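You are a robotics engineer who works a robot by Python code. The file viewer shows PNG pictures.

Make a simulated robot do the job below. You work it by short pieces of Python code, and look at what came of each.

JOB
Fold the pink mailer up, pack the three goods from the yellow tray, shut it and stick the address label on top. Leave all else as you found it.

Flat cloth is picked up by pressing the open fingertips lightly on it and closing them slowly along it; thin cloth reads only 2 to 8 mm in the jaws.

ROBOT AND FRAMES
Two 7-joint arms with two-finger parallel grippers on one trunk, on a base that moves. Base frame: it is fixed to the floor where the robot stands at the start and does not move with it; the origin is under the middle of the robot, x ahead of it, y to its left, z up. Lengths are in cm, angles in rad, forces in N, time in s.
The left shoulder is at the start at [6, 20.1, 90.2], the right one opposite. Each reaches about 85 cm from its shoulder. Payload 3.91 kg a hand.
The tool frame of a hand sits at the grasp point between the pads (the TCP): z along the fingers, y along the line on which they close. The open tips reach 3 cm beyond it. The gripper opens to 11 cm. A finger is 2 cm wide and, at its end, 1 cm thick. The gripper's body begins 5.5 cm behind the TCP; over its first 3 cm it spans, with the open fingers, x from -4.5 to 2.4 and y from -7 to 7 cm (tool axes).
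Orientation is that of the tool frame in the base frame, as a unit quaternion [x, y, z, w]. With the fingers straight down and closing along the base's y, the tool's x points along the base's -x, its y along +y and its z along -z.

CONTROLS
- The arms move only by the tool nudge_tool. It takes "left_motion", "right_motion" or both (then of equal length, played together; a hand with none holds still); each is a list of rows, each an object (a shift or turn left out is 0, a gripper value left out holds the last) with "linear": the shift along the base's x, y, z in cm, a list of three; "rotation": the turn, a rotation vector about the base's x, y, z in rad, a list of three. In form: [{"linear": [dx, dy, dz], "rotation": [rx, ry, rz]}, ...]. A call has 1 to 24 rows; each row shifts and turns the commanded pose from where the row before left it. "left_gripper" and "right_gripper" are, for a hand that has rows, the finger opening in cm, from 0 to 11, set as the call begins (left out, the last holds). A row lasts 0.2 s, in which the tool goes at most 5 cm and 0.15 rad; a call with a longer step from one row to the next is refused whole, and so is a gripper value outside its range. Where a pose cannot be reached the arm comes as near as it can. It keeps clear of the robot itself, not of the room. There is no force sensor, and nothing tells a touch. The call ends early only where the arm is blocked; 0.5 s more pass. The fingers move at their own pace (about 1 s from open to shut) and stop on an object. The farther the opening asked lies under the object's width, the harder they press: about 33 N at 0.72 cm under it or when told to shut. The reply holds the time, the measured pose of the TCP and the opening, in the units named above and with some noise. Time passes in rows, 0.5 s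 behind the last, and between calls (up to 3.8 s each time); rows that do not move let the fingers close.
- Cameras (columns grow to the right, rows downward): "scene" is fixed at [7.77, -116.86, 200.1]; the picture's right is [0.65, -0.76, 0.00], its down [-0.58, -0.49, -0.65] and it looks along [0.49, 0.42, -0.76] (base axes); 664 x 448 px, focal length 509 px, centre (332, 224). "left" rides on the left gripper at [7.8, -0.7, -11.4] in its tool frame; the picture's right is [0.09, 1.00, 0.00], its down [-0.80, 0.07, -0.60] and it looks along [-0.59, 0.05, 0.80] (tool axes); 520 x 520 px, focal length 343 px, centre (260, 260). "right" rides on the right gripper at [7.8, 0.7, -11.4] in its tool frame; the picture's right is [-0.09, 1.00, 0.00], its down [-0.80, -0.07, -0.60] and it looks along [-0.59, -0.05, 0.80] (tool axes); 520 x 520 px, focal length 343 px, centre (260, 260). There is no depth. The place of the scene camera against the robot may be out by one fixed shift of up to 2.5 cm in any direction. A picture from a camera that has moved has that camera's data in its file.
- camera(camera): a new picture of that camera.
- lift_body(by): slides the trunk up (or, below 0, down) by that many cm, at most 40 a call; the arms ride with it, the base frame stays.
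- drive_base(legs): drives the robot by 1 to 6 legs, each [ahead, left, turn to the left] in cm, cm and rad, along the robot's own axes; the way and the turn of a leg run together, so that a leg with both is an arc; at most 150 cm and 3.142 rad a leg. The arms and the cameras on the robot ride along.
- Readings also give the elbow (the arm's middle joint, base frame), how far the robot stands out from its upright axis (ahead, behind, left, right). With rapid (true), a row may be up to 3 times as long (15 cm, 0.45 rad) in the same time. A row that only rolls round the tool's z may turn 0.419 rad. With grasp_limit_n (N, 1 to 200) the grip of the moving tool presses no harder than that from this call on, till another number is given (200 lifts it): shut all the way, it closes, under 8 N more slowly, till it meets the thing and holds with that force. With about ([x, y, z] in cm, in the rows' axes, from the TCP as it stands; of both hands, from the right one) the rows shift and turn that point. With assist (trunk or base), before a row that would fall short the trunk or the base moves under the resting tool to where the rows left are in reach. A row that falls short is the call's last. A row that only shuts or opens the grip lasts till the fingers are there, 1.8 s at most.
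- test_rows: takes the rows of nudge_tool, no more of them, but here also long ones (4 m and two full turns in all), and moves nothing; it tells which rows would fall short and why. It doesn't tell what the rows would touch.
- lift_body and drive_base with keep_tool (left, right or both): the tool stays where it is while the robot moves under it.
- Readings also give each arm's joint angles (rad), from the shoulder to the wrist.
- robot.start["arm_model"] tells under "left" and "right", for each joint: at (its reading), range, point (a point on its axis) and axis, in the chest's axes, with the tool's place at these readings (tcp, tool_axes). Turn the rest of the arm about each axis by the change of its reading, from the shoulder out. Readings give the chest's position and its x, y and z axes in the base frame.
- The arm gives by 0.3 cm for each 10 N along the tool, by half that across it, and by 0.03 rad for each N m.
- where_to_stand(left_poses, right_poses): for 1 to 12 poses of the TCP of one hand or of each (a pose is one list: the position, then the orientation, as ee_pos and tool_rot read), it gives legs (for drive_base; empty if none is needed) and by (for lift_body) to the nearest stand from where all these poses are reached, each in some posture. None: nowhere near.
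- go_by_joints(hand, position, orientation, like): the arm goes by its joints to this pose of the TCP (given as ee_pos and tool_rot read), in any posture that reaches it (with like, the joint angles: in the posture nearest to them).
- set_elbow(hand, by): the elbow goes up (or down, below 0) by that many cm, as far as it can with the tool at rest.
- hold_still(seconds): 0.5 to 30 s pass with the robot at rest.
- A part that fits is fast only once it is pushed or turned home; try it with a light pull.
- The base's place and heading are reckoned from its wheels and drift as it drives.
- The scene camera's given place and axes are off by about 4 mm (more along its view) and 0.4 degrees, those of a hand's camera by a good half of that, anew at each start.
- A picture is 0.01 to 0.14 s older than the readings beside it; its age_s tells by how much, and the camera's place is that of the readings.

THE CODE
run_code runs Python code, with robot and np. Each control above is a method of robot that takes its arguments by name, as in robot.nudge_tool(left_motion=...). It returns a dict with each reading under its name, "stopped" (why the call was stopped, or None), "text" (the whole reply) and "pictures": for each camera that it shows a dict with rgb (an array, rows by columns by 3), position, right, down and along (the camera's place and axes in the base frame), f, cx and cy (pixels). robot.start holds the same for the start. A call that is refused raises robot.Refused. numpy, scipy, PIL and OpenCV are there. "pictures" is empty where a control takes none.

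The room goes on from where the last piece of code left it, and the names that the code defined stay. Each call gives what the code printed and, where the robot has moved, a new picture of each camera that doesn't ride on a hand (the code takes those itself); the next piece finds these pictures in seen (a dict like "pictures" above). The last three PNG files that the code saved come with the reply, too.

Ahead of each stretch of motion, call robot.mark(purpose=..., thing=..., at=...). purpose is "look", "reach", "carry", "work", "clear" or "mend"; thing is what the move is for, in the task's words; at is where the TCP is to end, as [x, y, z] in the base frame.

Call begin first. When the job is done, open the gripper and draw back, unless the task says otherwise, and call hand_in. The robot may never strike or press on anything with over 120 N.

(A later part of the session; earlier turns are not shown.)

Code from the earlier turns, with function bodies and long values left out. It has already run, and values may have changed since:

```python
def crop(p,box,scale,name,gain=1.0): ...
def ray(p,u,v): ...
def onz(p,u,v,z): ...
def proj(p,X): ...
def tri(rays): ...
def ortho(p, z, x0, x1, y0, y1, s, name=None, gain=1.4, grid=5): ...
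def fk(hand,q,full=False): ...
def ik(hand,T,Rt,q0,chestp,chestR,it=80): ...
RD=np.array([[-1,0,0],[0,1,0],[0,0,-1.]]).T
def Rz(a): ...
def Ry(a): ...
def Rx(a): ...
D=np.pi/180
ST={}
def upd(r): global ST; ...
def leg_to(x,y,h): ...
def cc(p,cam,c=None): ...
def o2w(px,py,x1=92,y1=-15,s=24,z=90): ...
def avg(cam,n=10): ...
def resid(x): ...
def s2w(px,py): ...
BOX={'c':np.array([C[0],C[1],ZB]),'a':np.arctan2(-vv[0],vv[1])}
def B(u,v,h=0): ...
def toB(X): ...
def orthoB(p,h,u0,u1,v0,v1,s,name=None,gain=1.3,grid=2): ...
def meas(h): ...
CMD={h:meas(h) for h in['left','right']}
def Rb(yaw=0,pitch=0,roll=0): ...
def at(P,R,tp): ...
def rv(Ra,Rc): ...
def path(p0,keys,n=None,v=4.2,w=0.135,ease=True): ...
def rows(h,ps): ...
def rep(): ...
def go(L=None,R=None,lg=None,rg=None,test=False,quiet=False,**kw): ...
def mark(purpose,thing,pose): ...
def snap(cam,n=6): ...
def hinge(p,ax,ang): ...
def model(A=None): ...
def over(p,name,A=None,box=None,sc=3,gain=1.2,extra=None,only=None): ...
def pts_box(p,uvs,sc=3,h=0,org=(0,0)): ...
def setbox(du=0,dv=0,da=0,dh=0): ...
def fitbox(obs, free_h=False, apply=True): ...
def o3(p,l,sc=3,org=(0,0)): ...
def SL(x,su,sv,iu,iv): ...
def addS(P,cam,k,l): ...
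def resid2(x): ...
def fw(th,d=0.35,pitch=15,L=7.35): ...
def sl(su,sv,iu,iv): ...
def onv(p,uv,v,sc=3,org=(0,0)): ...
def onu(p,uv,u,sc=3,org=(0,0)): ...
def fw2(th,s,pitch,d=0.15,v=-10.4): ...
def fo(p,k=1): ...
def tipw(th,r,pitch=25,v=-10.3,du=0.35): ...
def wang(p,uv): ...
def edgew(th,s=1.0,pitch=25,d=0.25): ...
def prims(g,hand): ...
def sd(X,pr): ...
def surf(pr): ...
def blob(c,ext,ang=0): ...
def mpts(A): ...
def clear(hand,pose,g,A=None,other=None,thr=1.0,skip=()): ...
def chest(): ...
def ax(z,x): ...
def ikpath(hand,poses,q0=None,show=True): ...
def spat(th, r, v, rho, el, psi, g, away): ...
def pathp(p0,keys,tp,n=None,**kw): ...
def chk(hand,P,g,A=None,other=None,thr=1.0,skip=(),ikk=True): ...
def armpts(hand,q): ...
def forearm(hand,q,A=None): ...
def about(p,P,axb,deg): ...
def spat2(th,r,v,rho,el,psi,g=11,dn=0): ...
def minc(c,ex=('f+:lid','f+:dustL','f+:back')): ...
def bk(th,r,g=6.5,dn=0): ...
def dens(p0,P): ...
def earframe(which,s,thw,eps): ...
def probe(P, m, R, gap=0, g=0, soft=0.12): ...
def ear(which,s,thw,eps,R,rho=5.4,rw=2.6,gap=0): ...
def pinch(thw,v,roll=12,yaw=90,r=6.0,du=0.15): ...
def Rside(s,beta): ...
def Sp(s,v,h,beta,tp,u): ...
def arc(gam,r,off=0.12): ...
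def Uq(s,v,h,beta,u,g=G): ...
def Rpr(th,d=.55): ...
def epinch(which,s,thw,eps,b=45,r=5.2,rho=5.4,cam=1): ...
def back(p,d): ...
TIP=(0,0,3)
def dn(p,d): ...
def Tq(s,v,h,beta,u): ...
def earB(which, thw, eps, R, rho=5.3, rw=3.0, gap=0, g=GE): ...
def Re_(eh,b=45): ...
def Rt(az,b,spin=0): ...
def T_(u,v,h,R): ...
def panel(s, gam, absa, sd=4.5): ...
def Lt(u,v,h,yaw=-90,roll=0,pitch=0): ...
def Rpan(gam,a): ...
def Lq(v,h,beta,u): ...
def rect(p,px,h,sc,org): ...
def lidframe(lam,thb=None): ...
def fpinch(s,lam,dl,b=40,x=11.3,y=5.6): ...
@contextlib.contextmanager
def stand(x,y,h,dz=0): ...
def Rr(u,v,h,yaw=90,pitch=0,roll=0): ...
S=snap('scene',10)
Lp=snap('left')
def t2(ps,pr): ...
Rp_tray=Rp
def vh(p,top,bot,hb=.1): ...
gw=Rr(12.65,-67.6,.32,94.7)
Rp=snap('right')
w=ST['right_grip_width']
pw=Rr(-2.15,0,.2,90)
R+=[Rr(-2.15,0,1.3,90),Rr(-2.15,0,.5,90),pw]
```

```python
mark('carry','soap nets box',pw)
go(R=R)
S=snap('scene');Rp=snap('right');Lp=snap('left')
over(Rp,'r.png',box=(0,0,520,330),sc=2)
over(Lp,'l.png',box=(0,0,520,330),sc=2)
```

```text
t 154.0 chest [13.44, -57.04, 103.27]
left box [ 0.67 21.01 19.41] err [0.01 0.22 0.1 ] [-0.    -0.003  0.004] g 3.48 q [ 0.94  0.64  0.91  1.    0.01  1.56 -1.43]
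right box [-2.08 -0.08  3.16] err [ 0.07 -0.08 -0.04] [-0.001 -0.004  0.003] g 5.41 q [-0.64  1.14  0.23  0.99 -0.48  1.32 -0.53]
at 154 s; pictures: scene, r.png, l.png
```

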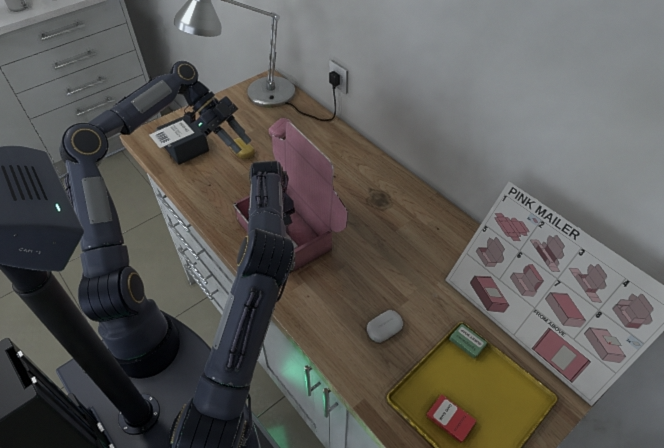

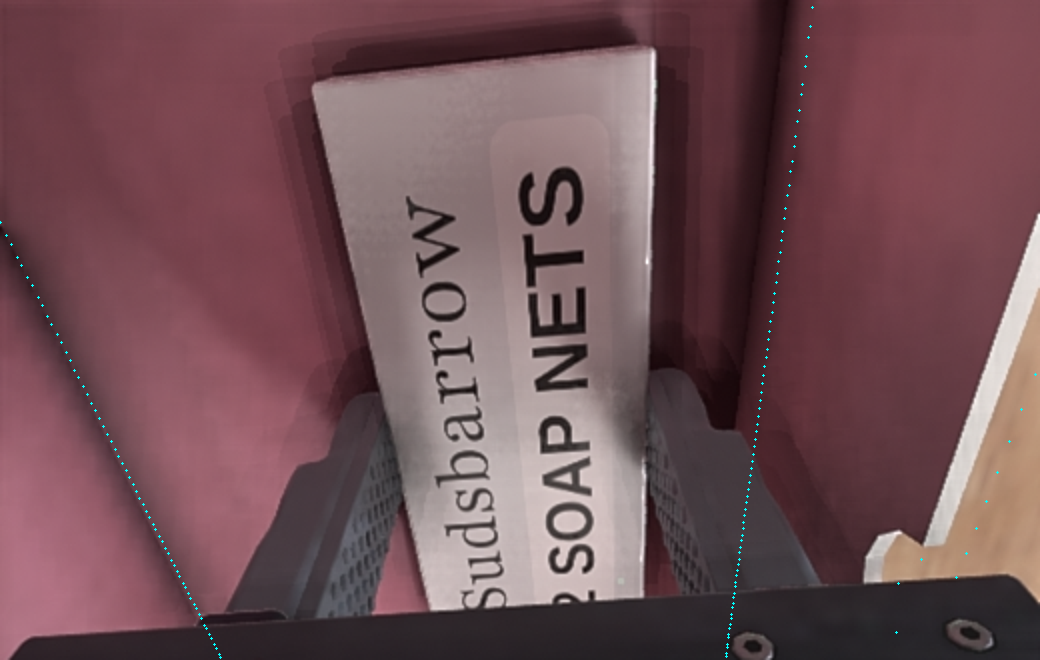

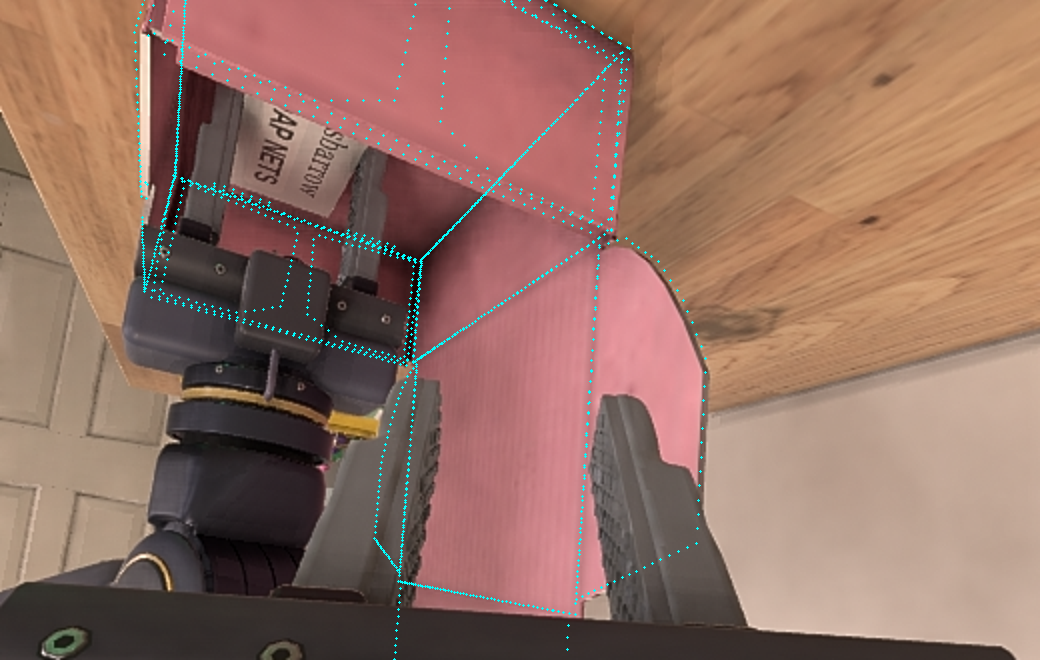

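```python
def Rg(u,v,h,yaw=0,pitch=12): return at(B(u,v,h),Rz(BOX['a']+yaw*D)@Ry(-pitch*D)@RD,TIP)
c=CMD['right']
R=[c,Rr(-2.15,0,2.2,90),Rr(-2.15,-.1,6,90),Rr(-2.2,-2,9.3,88),Rr(-2.3,-6,10.2,82)]
mark('clear','soap nets box',R[-1])
go(R=R,rg=6.4,quiet=True)
gr=Rg(1.75,-63.75,.5,13.5)
R=pathp(CMD['right'],[Rg(-2,-20,10.3,58,4),Rg(0,-48,8.5,24,10),Rg(1.2,-61,6.3,14.5,12),Rg(1.55,-63.6,3.2,13.5),gr],TIP,v=4.5)
print(len(R));chk('right',R,10.4,None,(CMD['left'],3.5))
mark('reach','card game',gr)
go(R=R,rg=10.4)
Rp=snap('right');crop(Rp,(0,0,520,330),2,'r.png',1.2)
orthoB(Rp,1.55,-8,12,-74,-54,40,'l.png',gain=1.3,grid=2)
```

```text
15
14 0.0 [ 0.37  0.39 -0.24  1.55 -0.07  0.86 -0.73] {'f+:table': 0.5, 'f-:table': 0.5}
t 160.4 chest [13.42, -57.24, 103.34]
left box [ 0.65 20.86 19.43] err [-0.01  0.07  0.12] [-0.    -0.001  0.002] g 3.48 q [ 0.94  0.65  0.91  1.    0.01  1.56 -1.43]
right box [  1.16 -63.77   3.53] err [0.02 0.12 0.1 ] [-0.001  0.001 -0.001] g 10.41 q [ 0.36  0.38 -0.24  1.56 -0.08  0.86 -0.71]
at 160 s; pictures: scene, r.png, l.png
```

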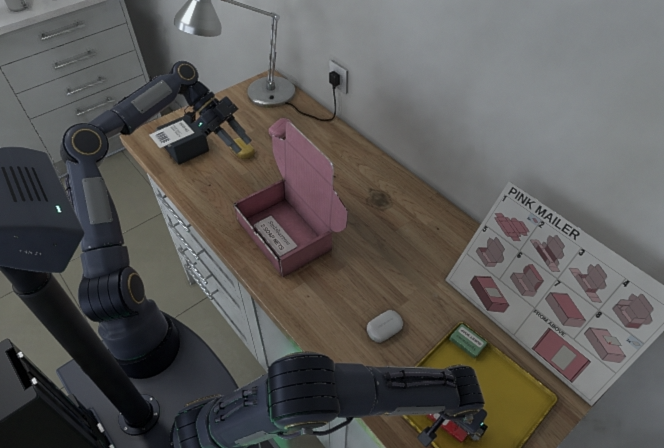

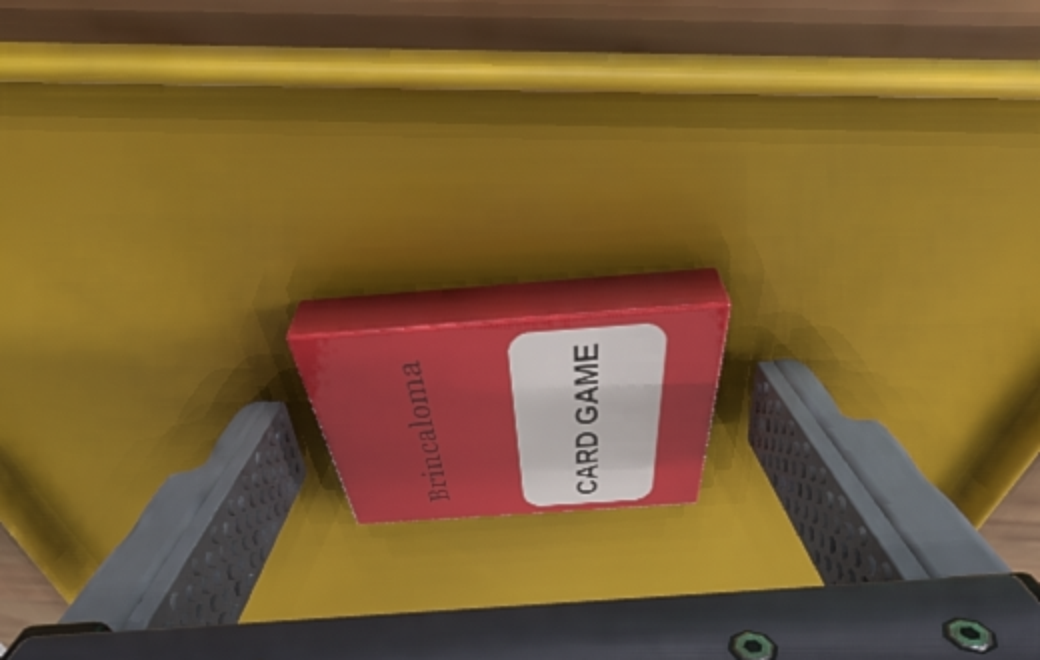

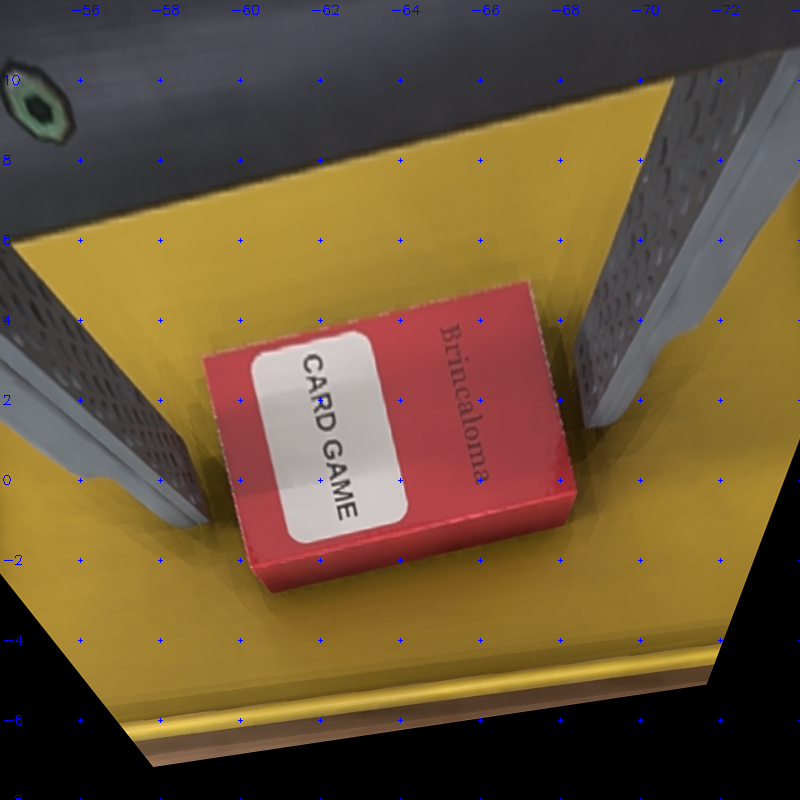

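```python
go(R=[CMD['right']],rg=0,grasp_limit_n=18)
w=ST['right_grip_width'];assert 7.8<w<8.8,w
S=snap('scene',10);Lp=snap('left',8)
over(S,'s.png',box=(220,110,360,290),sc=7,gain=1.5)
over(Lp,'l.png',box=(40,0,380,330),sc=3.5)
```

```text
t 162.2 chest [13.41, -57.23, 103.34]
left box [ 0.65 20.87 19.42] err [-0.01  0.08  0.11] [-0.    -0.001  0.002] g 3.48 q [ 0.94  0.65  0.91  0.99  0.01  1.56 -1.43]
right box [  1.29 -63.7    3.62] err [0.15 0.19 0.19] [-0.003  0.002  0.001] g 8.54 q [ 0.36  0.38 -0.24  1.56 -0.08  0.86 -0.71]
at 162 s; pictures: scene, s.png, l.png
```

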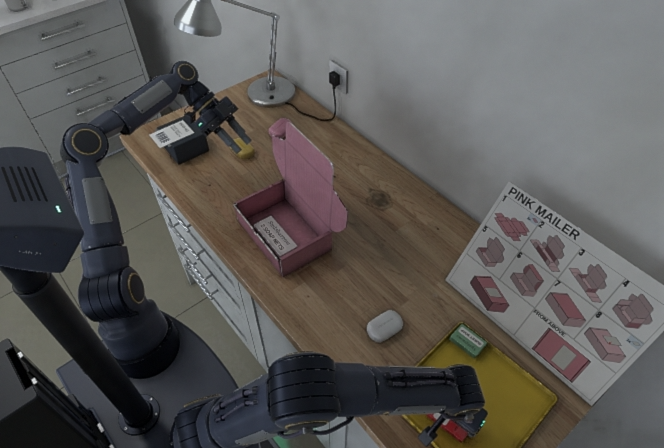

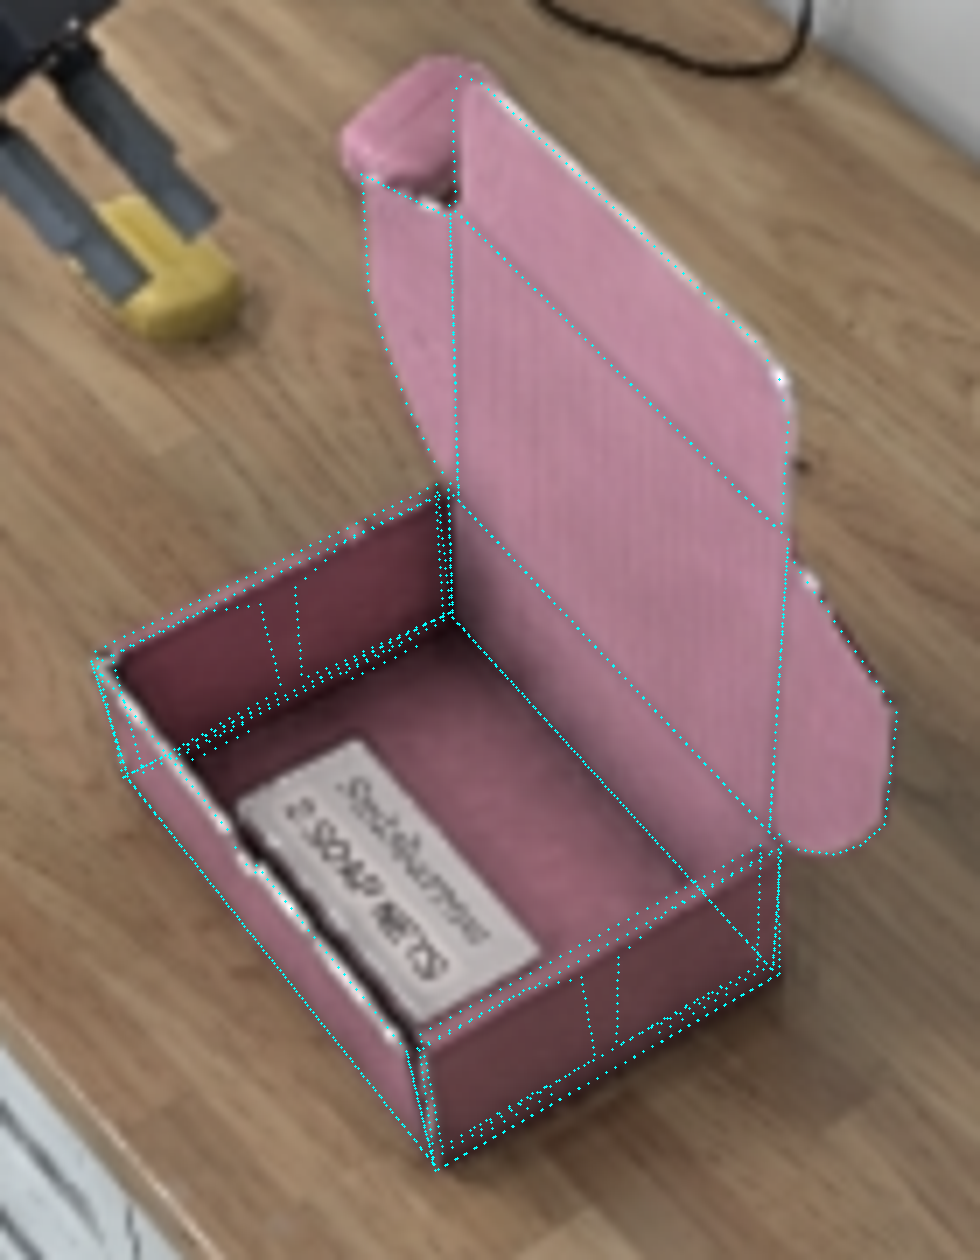

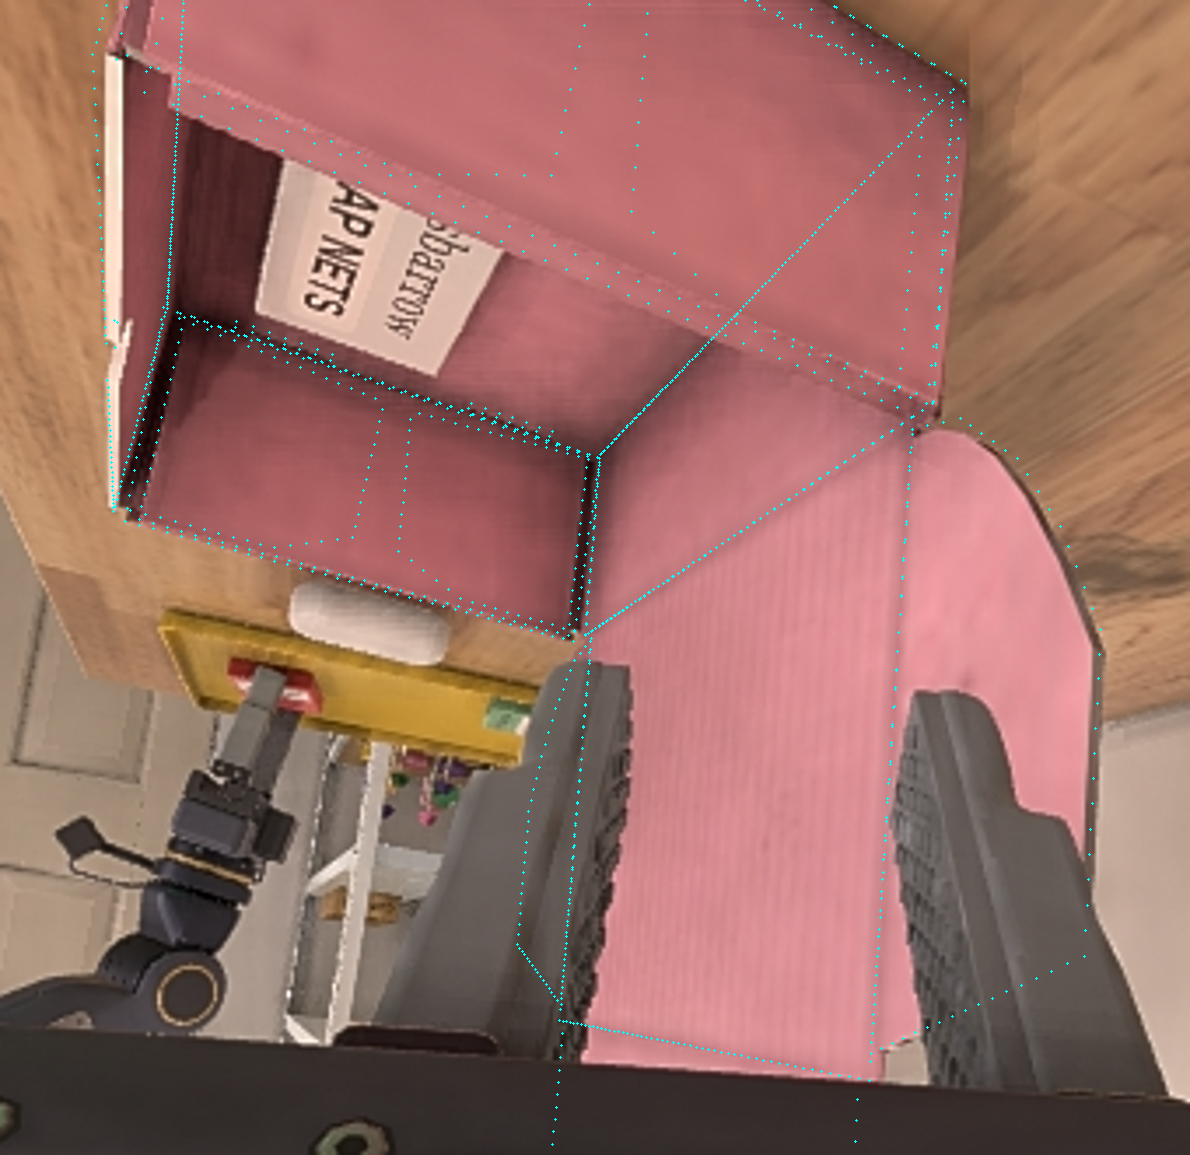

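```python
pr=Rg(4.55,4.1,.6,0)
R=pathp(CMD['right'],[Rg(1.6,-63.2,3.2,13.5),Rg(1,-54,7.5,11),Rg(.5,-32,10,6),Rg(1.8,-12,10.3,2),Rg(3.7,1.5,9.8,0),Rg(4.4,3.9,7,0),Rg(4.55,4.1,3.6,0)],TIP,v=4.5)
R+=[Rg(4.55,4.1,1.9,0),Rg(4.55,4.1,1.0,0),pr]
print(len(R));chk('right',R,8.6,None,(CMD['left'],3.5),skip=('floor',))
go(R=R,test=True)
ok=max(e for q,e in ikpath('right',R))<.3
if ok:
    mark('carry','card game',pr)
    go(R=R)
    S=snap('scene');Rp=snap('right');Lp=snap('left')
    over(Rp,'r.png',box=(0,0,520,330),sc=2)
    over(Lp,'l.png',box=(0,0,520,330),sc=2)
```

```text
22
21 0.0 [-0.77  1.31 -0.01  0.66 -0.41  1.3   0.95] {'f+:table': 0.6, 'f-:table': 0.6}
every row is in reach
t 166.9 chest [13.41, -57.11, 103.22]
left box [ 0.69 20.89 19.27] err [ 0.03  0.1  -0.04] [-0.    -0.003  0.004] g 3.48 q [ 0.94  0.64  0.91  1.    0.01  1.55 -1.43]
right box [4.07 4.25 3.51] err [ 0.14  0.15 -0.02] [-0.     0.002  0.003] g 8.54 q [-0.77  1.31 -0.03  0.64 -0.4   1.31  0.94]
at 167 s; pictures: scene, r.png, l.png
```

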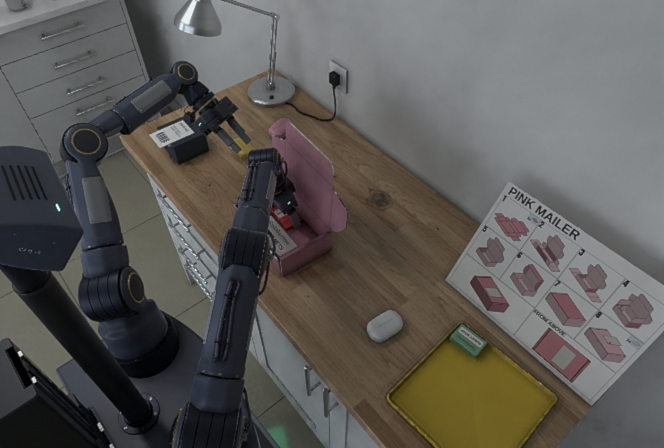

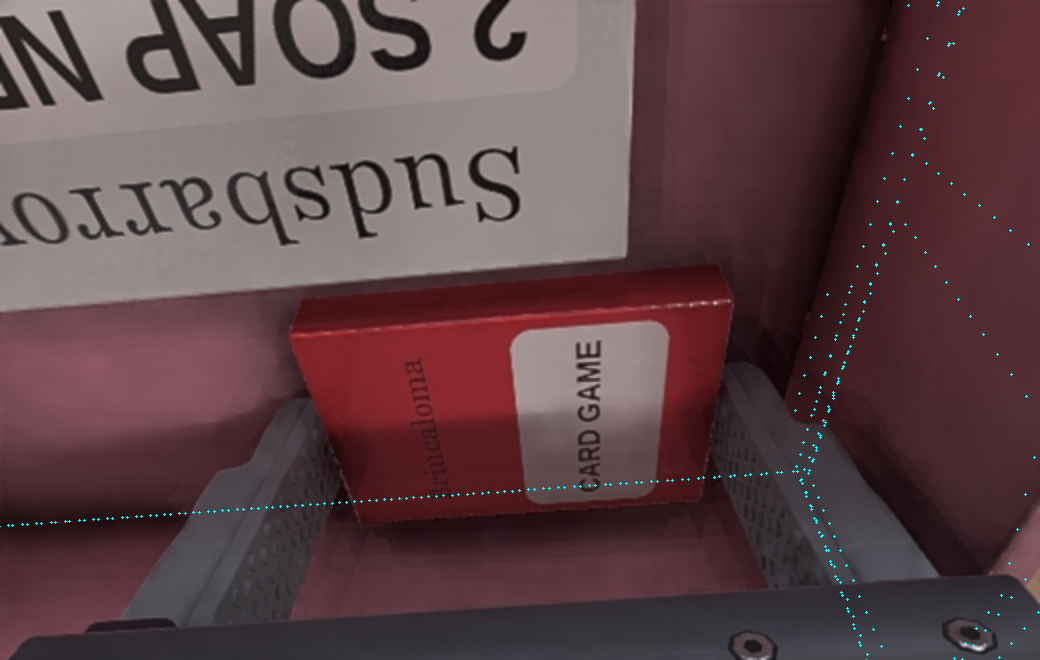

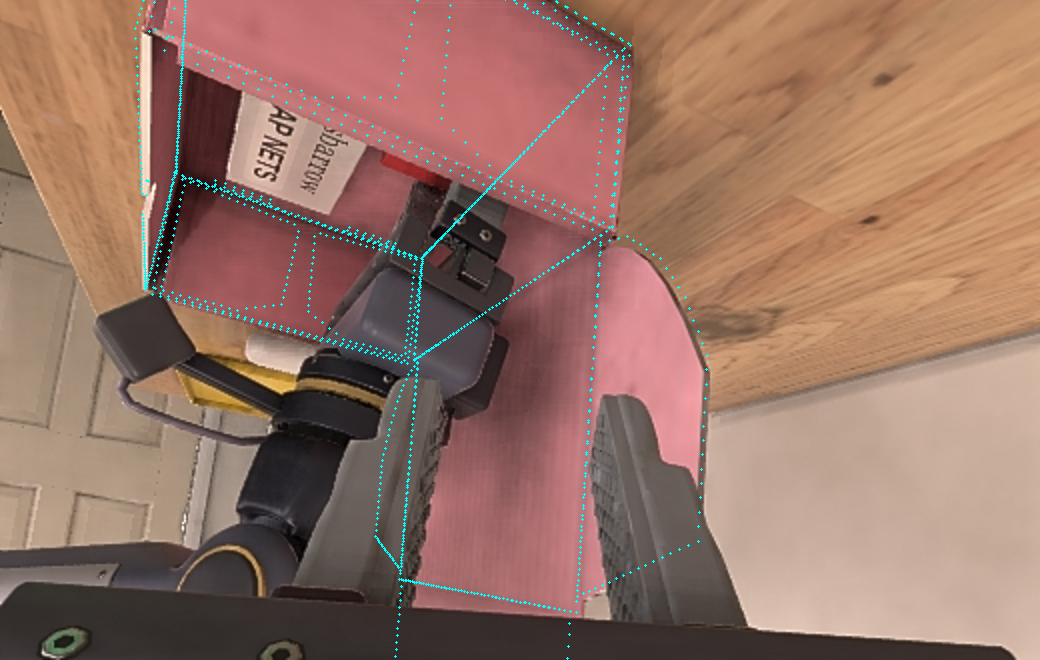

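```python
c=CMD['right']
R=[c,Rg(4.4,4.0,2.4,0),Rg(3.9,3.9,6.2,0),Rg(3.0,2.2,9.2,0),Rg(2.2,-1.8,10.1,1)]
mark('clear','card game',R[-1])
go(R=R,rg=9.1,quiet=True)
pg=Rg(16.5,-53.5,4.6,10)
R=pathp(CMD['right'],[Rg(2,-17,10.3,3),Rg(6.5,-33,9.8,6),Rg(14,-49,7.3,9),pg],TIP,v=4.5)
print(len(R));chk('right',R,8.1,None,(CMD['left'],3.5))
mark('reach','guest soap',Rg(17.2,-53.5,1.1,10))
go(R=R,rg=8.1)
Rp=snap('right',10);crop(Rp,(100,80,420,320),4,'r.png',1.2)
orthoB(Rp,1.92,9,25,-62,-44,55,'l.png',gain=1.3,grid=1)
```

```text
13
12 0.0 [ 0.21  0.7  -0.04  1.04 -0.27  1.13 -0.28] {}
t 172.0 chest [13.27, -57.16, 103.42]
left box [ 0.71 20.81 19.37] err [0.05 0.02 0.06] [-0.    -0.003  0.004] g 3.48 q [ 0.94  0.65  0.91  1.    0.01  1.56 -1.43]
right box [ 15.73 -53.54   7.61] err [-0.15  0.07  0.08] [-0.004  0.002 -0.002] g 8.14 q [ 0.19  0.69 -0.05  1.05 -0.26  1.13 -0.27]
at 172 s; pictures: scene, r.png, l.png
```

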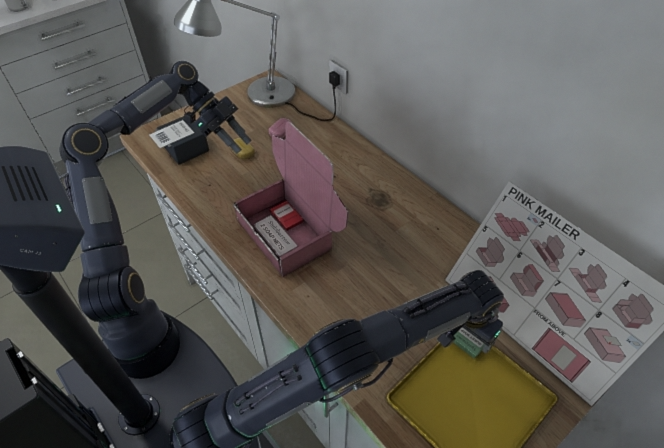

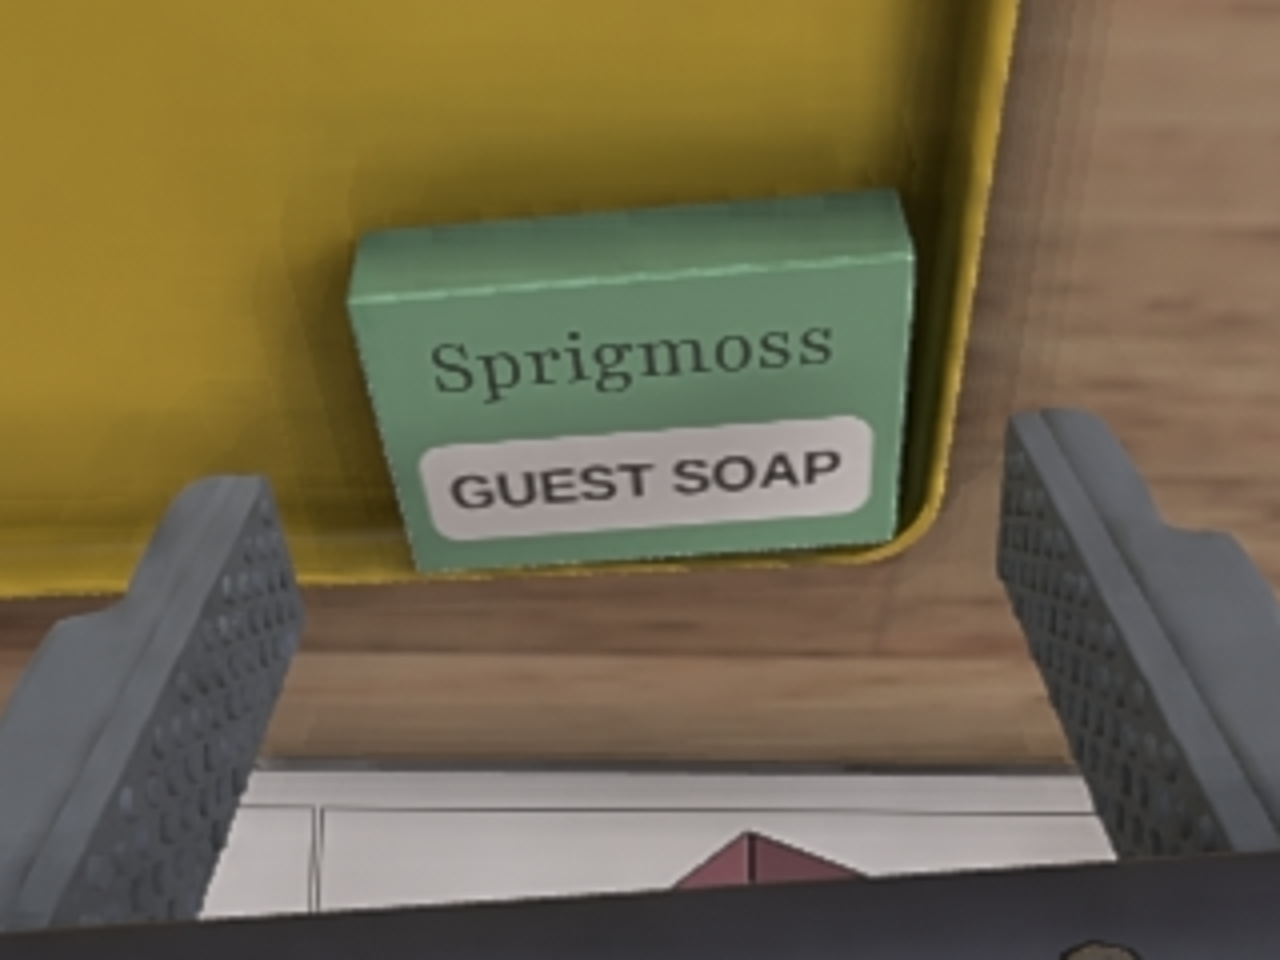

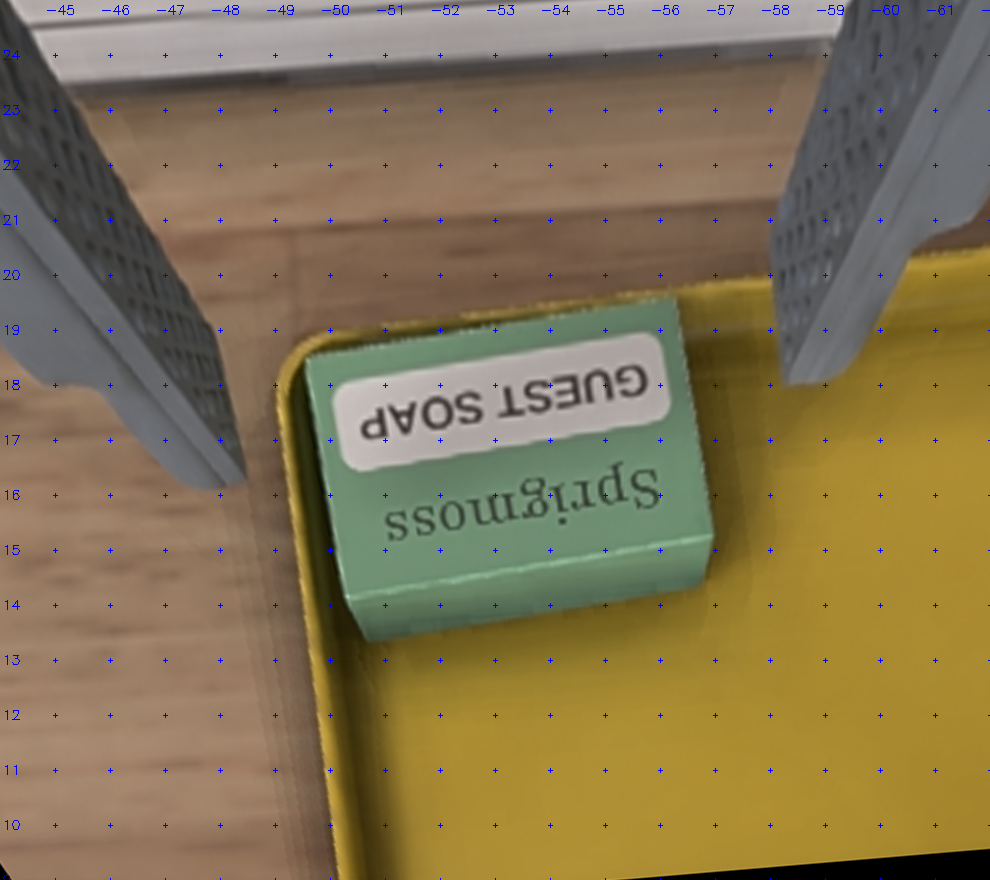

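```python
def rr(p): return ray(Rp,100+p[0]/4,80+p[1]/4)
def rt(p): return ray(Rp_tray,p[0]/3,p[1]/3)
for n,a,b in[('FL',(913,250),(634,779)),('FR',(349,302),(567,563)),('RR',(417,570),(395,582))]:
    X,e=tri([rr(a),rt(b)]);print(n,toB(X).round(2),e)
# rim outer edge: plane from the earlier view
o,d1=rt((640,791));_,d2=rt((1040,747));nrm=np.cross(d1,d2)
for a in[(1017,20),(985,240),(962,380),(946,480)]:
    o2,d=rr(a);X=o2+d*((o-o2)@nrm)/(d@nrm);print(toB(X).round(2))
crop(Rp_tray,(170,230,360,285),8,'l.png',1.3)
```

```text
FL [ 14.42 -50.11   1.36] [0.07, 0.07]
FR [ 15.53 -56.99   1.58] [0.05, 0.05]
RR [ 20.04 -56.35   1.4 ] [0.01, 0.01]
[ 11.86 -49.47   0.7 ]
[ 14.51 -49.09   0.69]
[ 16.54 -48.86   0.76]
[ 18.23 -48.65   0.8 ]
at 172 s; pictures: l.png
```

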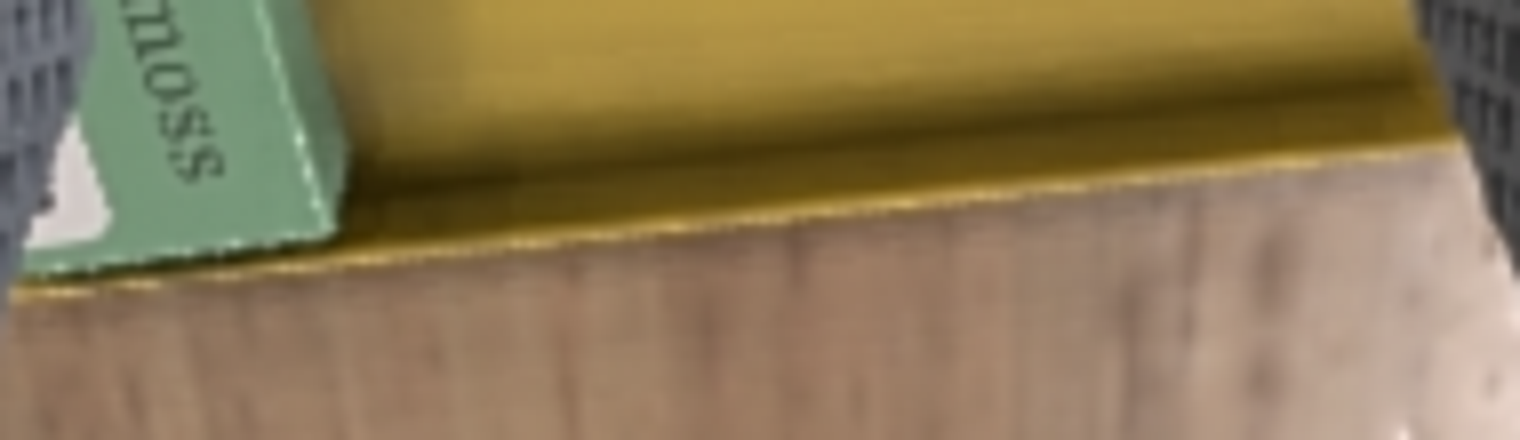

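```python
gg=Rg(17.25,-53.5,.85,9,4)
R=pathp(CMD['right'],[Rg(17.15,-53.5,2.4,9,5),gg],TIP,n=4)
mark('reach','guest soap',gg)
go(R=R)
Rp=snap('right',8);crop(Rp,(100,80,420,320),4,'l.png',1.2)
ex=(meas('right')[0]-gg[0])[2]
print(ex)
```

```text
t 173.1 chest [13.27, -57.16, 103.43]
left box [ 0.7  20.82 19.38] err [0.03 0.03 0.07] [-0.    -0.003  0.004] g 3.48 q [ 0.94  0.65  0.91  1.    0.01  1.56 -1.43]
right box [ 17.12 -53.46   4.15] err [0.08 0.08 0.31] [-0.005 -0.003 -0.   ] g 8.1 q [ 0.19  0.85 -0.08  0.86 -0.27  1.28 -0.26]
0.30730784922053545
at 173 s; pictures: scene, l.png
```

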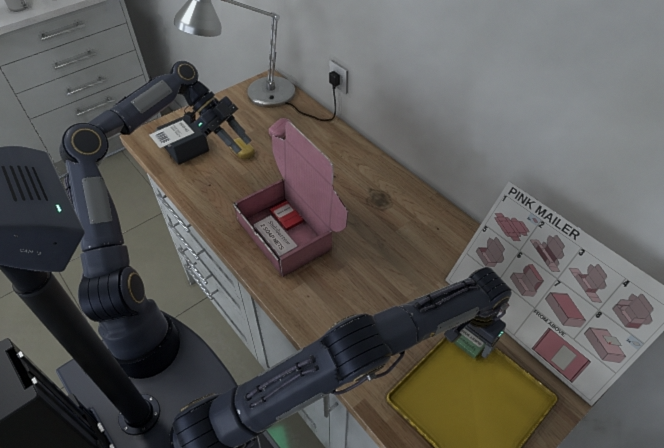

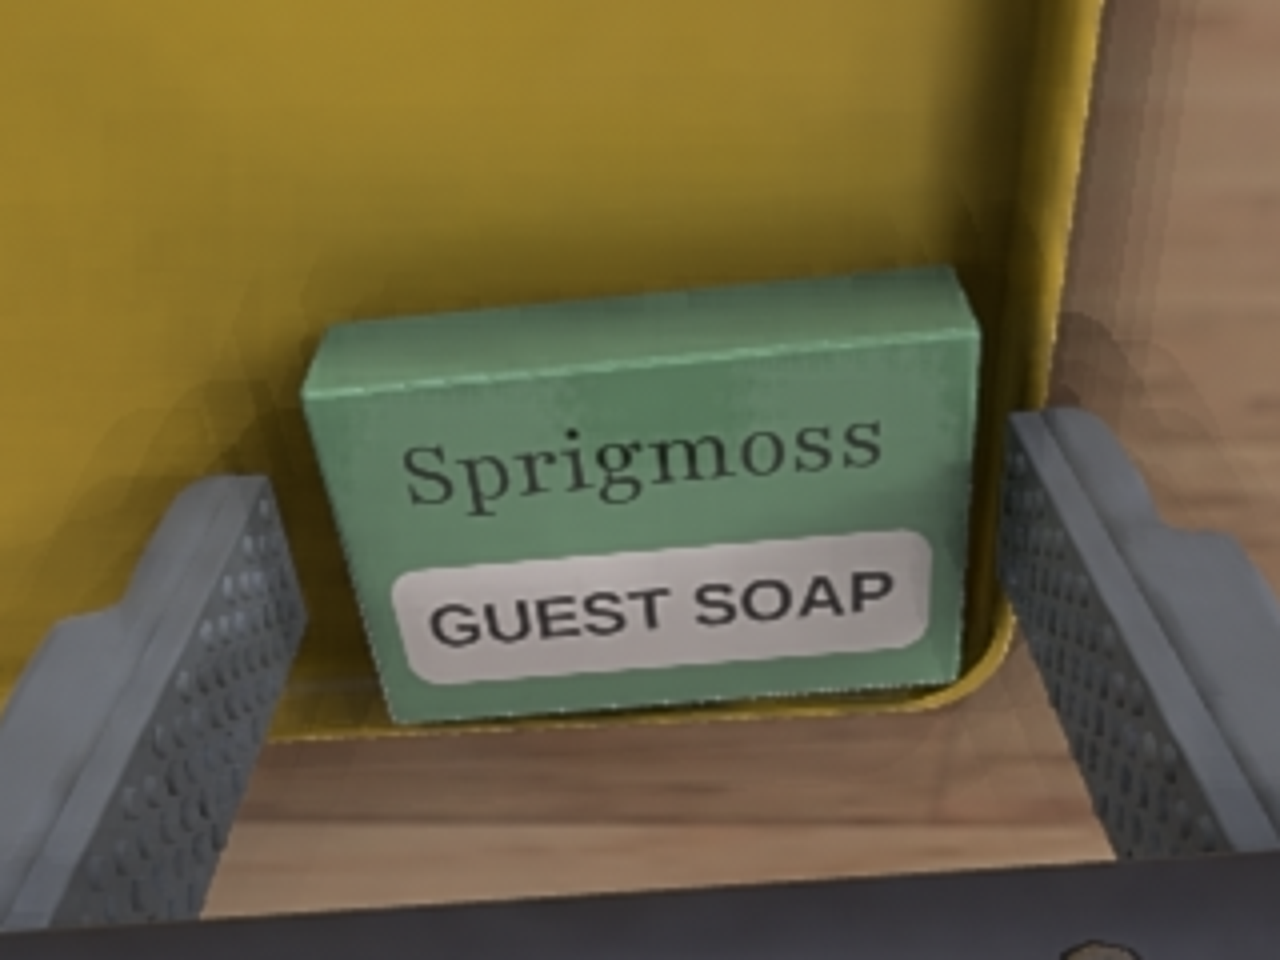

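```python
g2=Rg(17.25,-53.5,1.0,9,4)
go(R=[g2]*6,rg=0,grasp_limit_n=18)
w=ST['right_grip_width'];print(w)
Rp=snap('right',8);crop(Rp,(100,80,420,320),4,'l.png',1.2)
```

```text
t 175.0 chest [13.28, -57.17, 103.42]
left box [ 0.72 20.81 19.36] err [0.06 0.02 0.05] [ 0.001 -0.001  0.004] g 3.48 q [ 0.94  0.65  0.91  1.    0.01  1.56 -1.43]
right box [ 17.12 -53.46   4.13] err [0.08 0.08 0.14] [-0.     0.004 -0.004] g 6.93 q [ 0.19  0.85 -0.08  0.85 -0.27  1.29 -0.26]
6.93
at 175 s; pictures: scene, l.png
```

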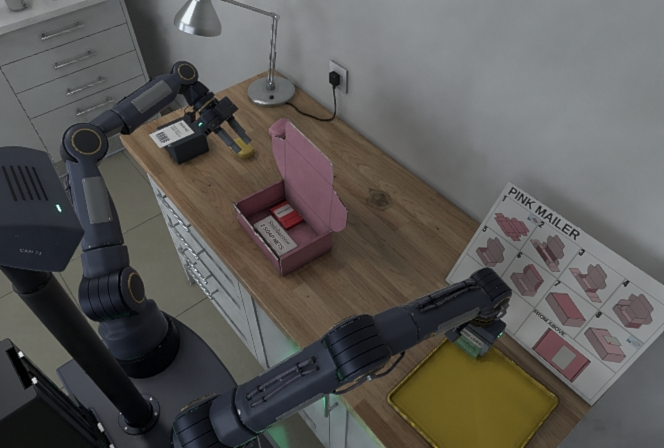

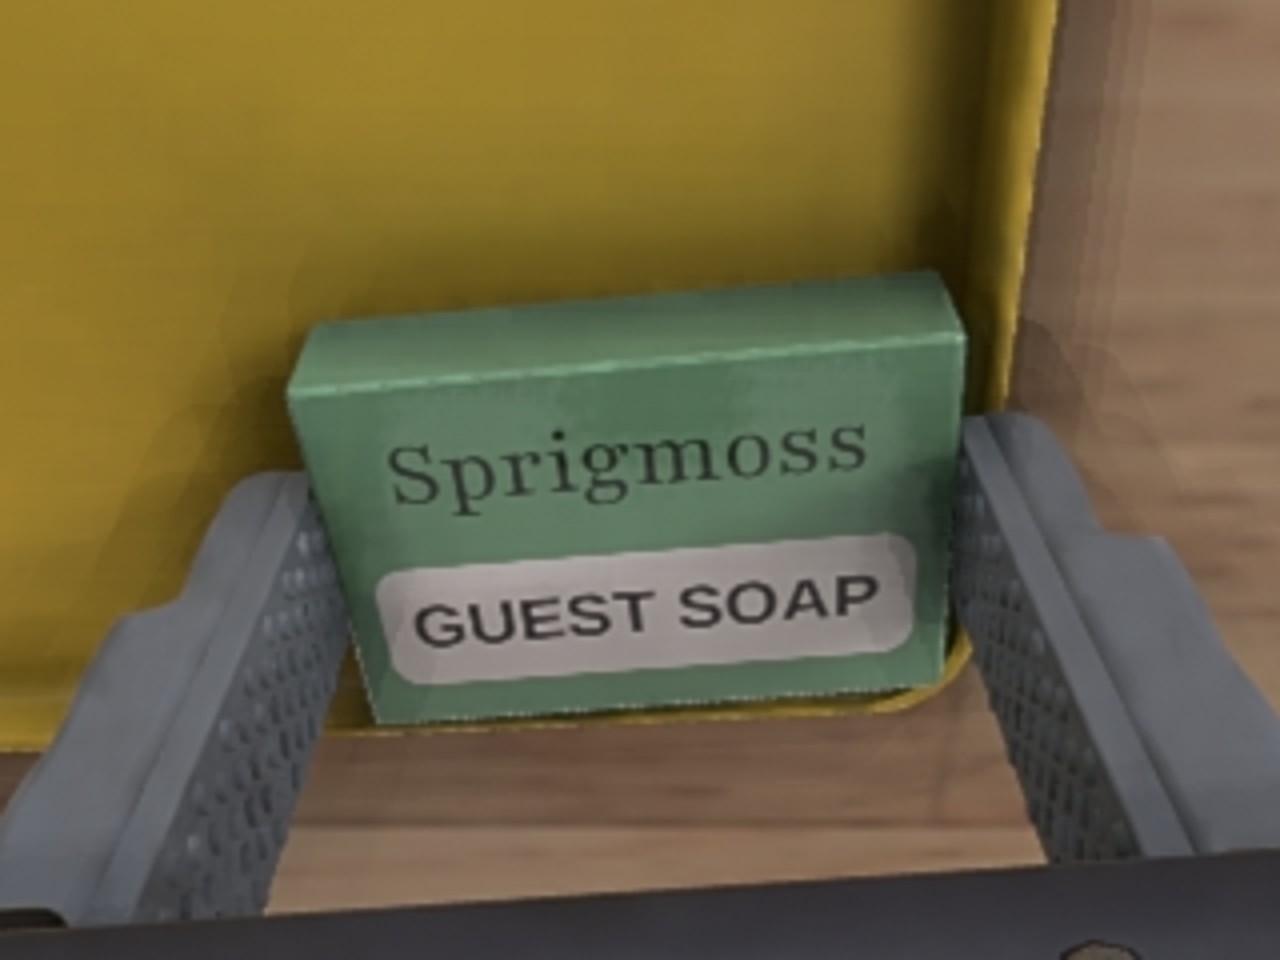

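```python
pp=Rg(3.65,-5.45,1.05,0,4)
R=pathp(CMD['right'],[Rg(17,-53.6,3.4,9,4),Rg(12,-45,8.3,7,4),Rg(3.5,-26,11,2.5,4),Rg(2.8,-10,10.8,0,4),Rg(3.4,-5.8,8,0,4),Rg(3.65,-5.45,4,0,4)],TIP,v=4.3)
R+=[Rg(3.65,-5.45,2.3,0,4),Rg(3.65,-5.45,1.4,0,4),pp]
print(len(R));chk('right',R,7,None,(CMD['left'],3.5),skip=('floor',))
assert max(e for q,e in ikpath('right',R))<.3
mark('carry','guest soap',pp)
go(R=R)
S=snap('scene');Rp=snap('right');Lp=snap('left')
over(Rp,'r.png',box=(0,0,520,330),sc=2)
over(Lp,'l.png',box=(0,0,520,330),sc=2)
```

```text
19
15 0.0 [-0.66  1.05 -0.02  0.96 -0.32  1.31  0.83] {'motor:lid': 0.9, 'f-:beR': 1.0, 'f-:inR': 0.7}
16 0.0 [-0.65  1.06 -0.02  0.99 -0.32  1.27  0.84] {'motor:lid': 0.8, 'f-:beR': 1.0, 'f-:inR': 0.7}
17 0.0 [-0.65  1.07 -0.03  1.   -0.32  1.24  0.84] {'motor:lid': 0.7, 'f-:beR': 1.0, 'f-:inR': 0.7}
18 0.0 [-0.65  1.07 -0.03  1.   -0.32  1.24  0.84] {'motor:lid': 0.7, 'f-:beR': 1.0, 'f-:inR': 0.7}
t 179.7 chest [13.34, -57.2, 103.29]
left box [ 0.72 20.99 19.34] err [0.06 0.2  0.03] [ 0.001 -0.001  0.004] g 3.48 q [ 0.94  0.65  0.91  1.    0.01  1.56 -1.43]
right box [ 3.42 -5.39  4.11] err [-0.02  0.06  0.07] [-0.004  0.001  0.   ] g 6.93 q [-0.64  1.07 -0.01  1.   -0.34  1.25  0.85]
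at 180 s; pictures: scene, r.png, l.png
```

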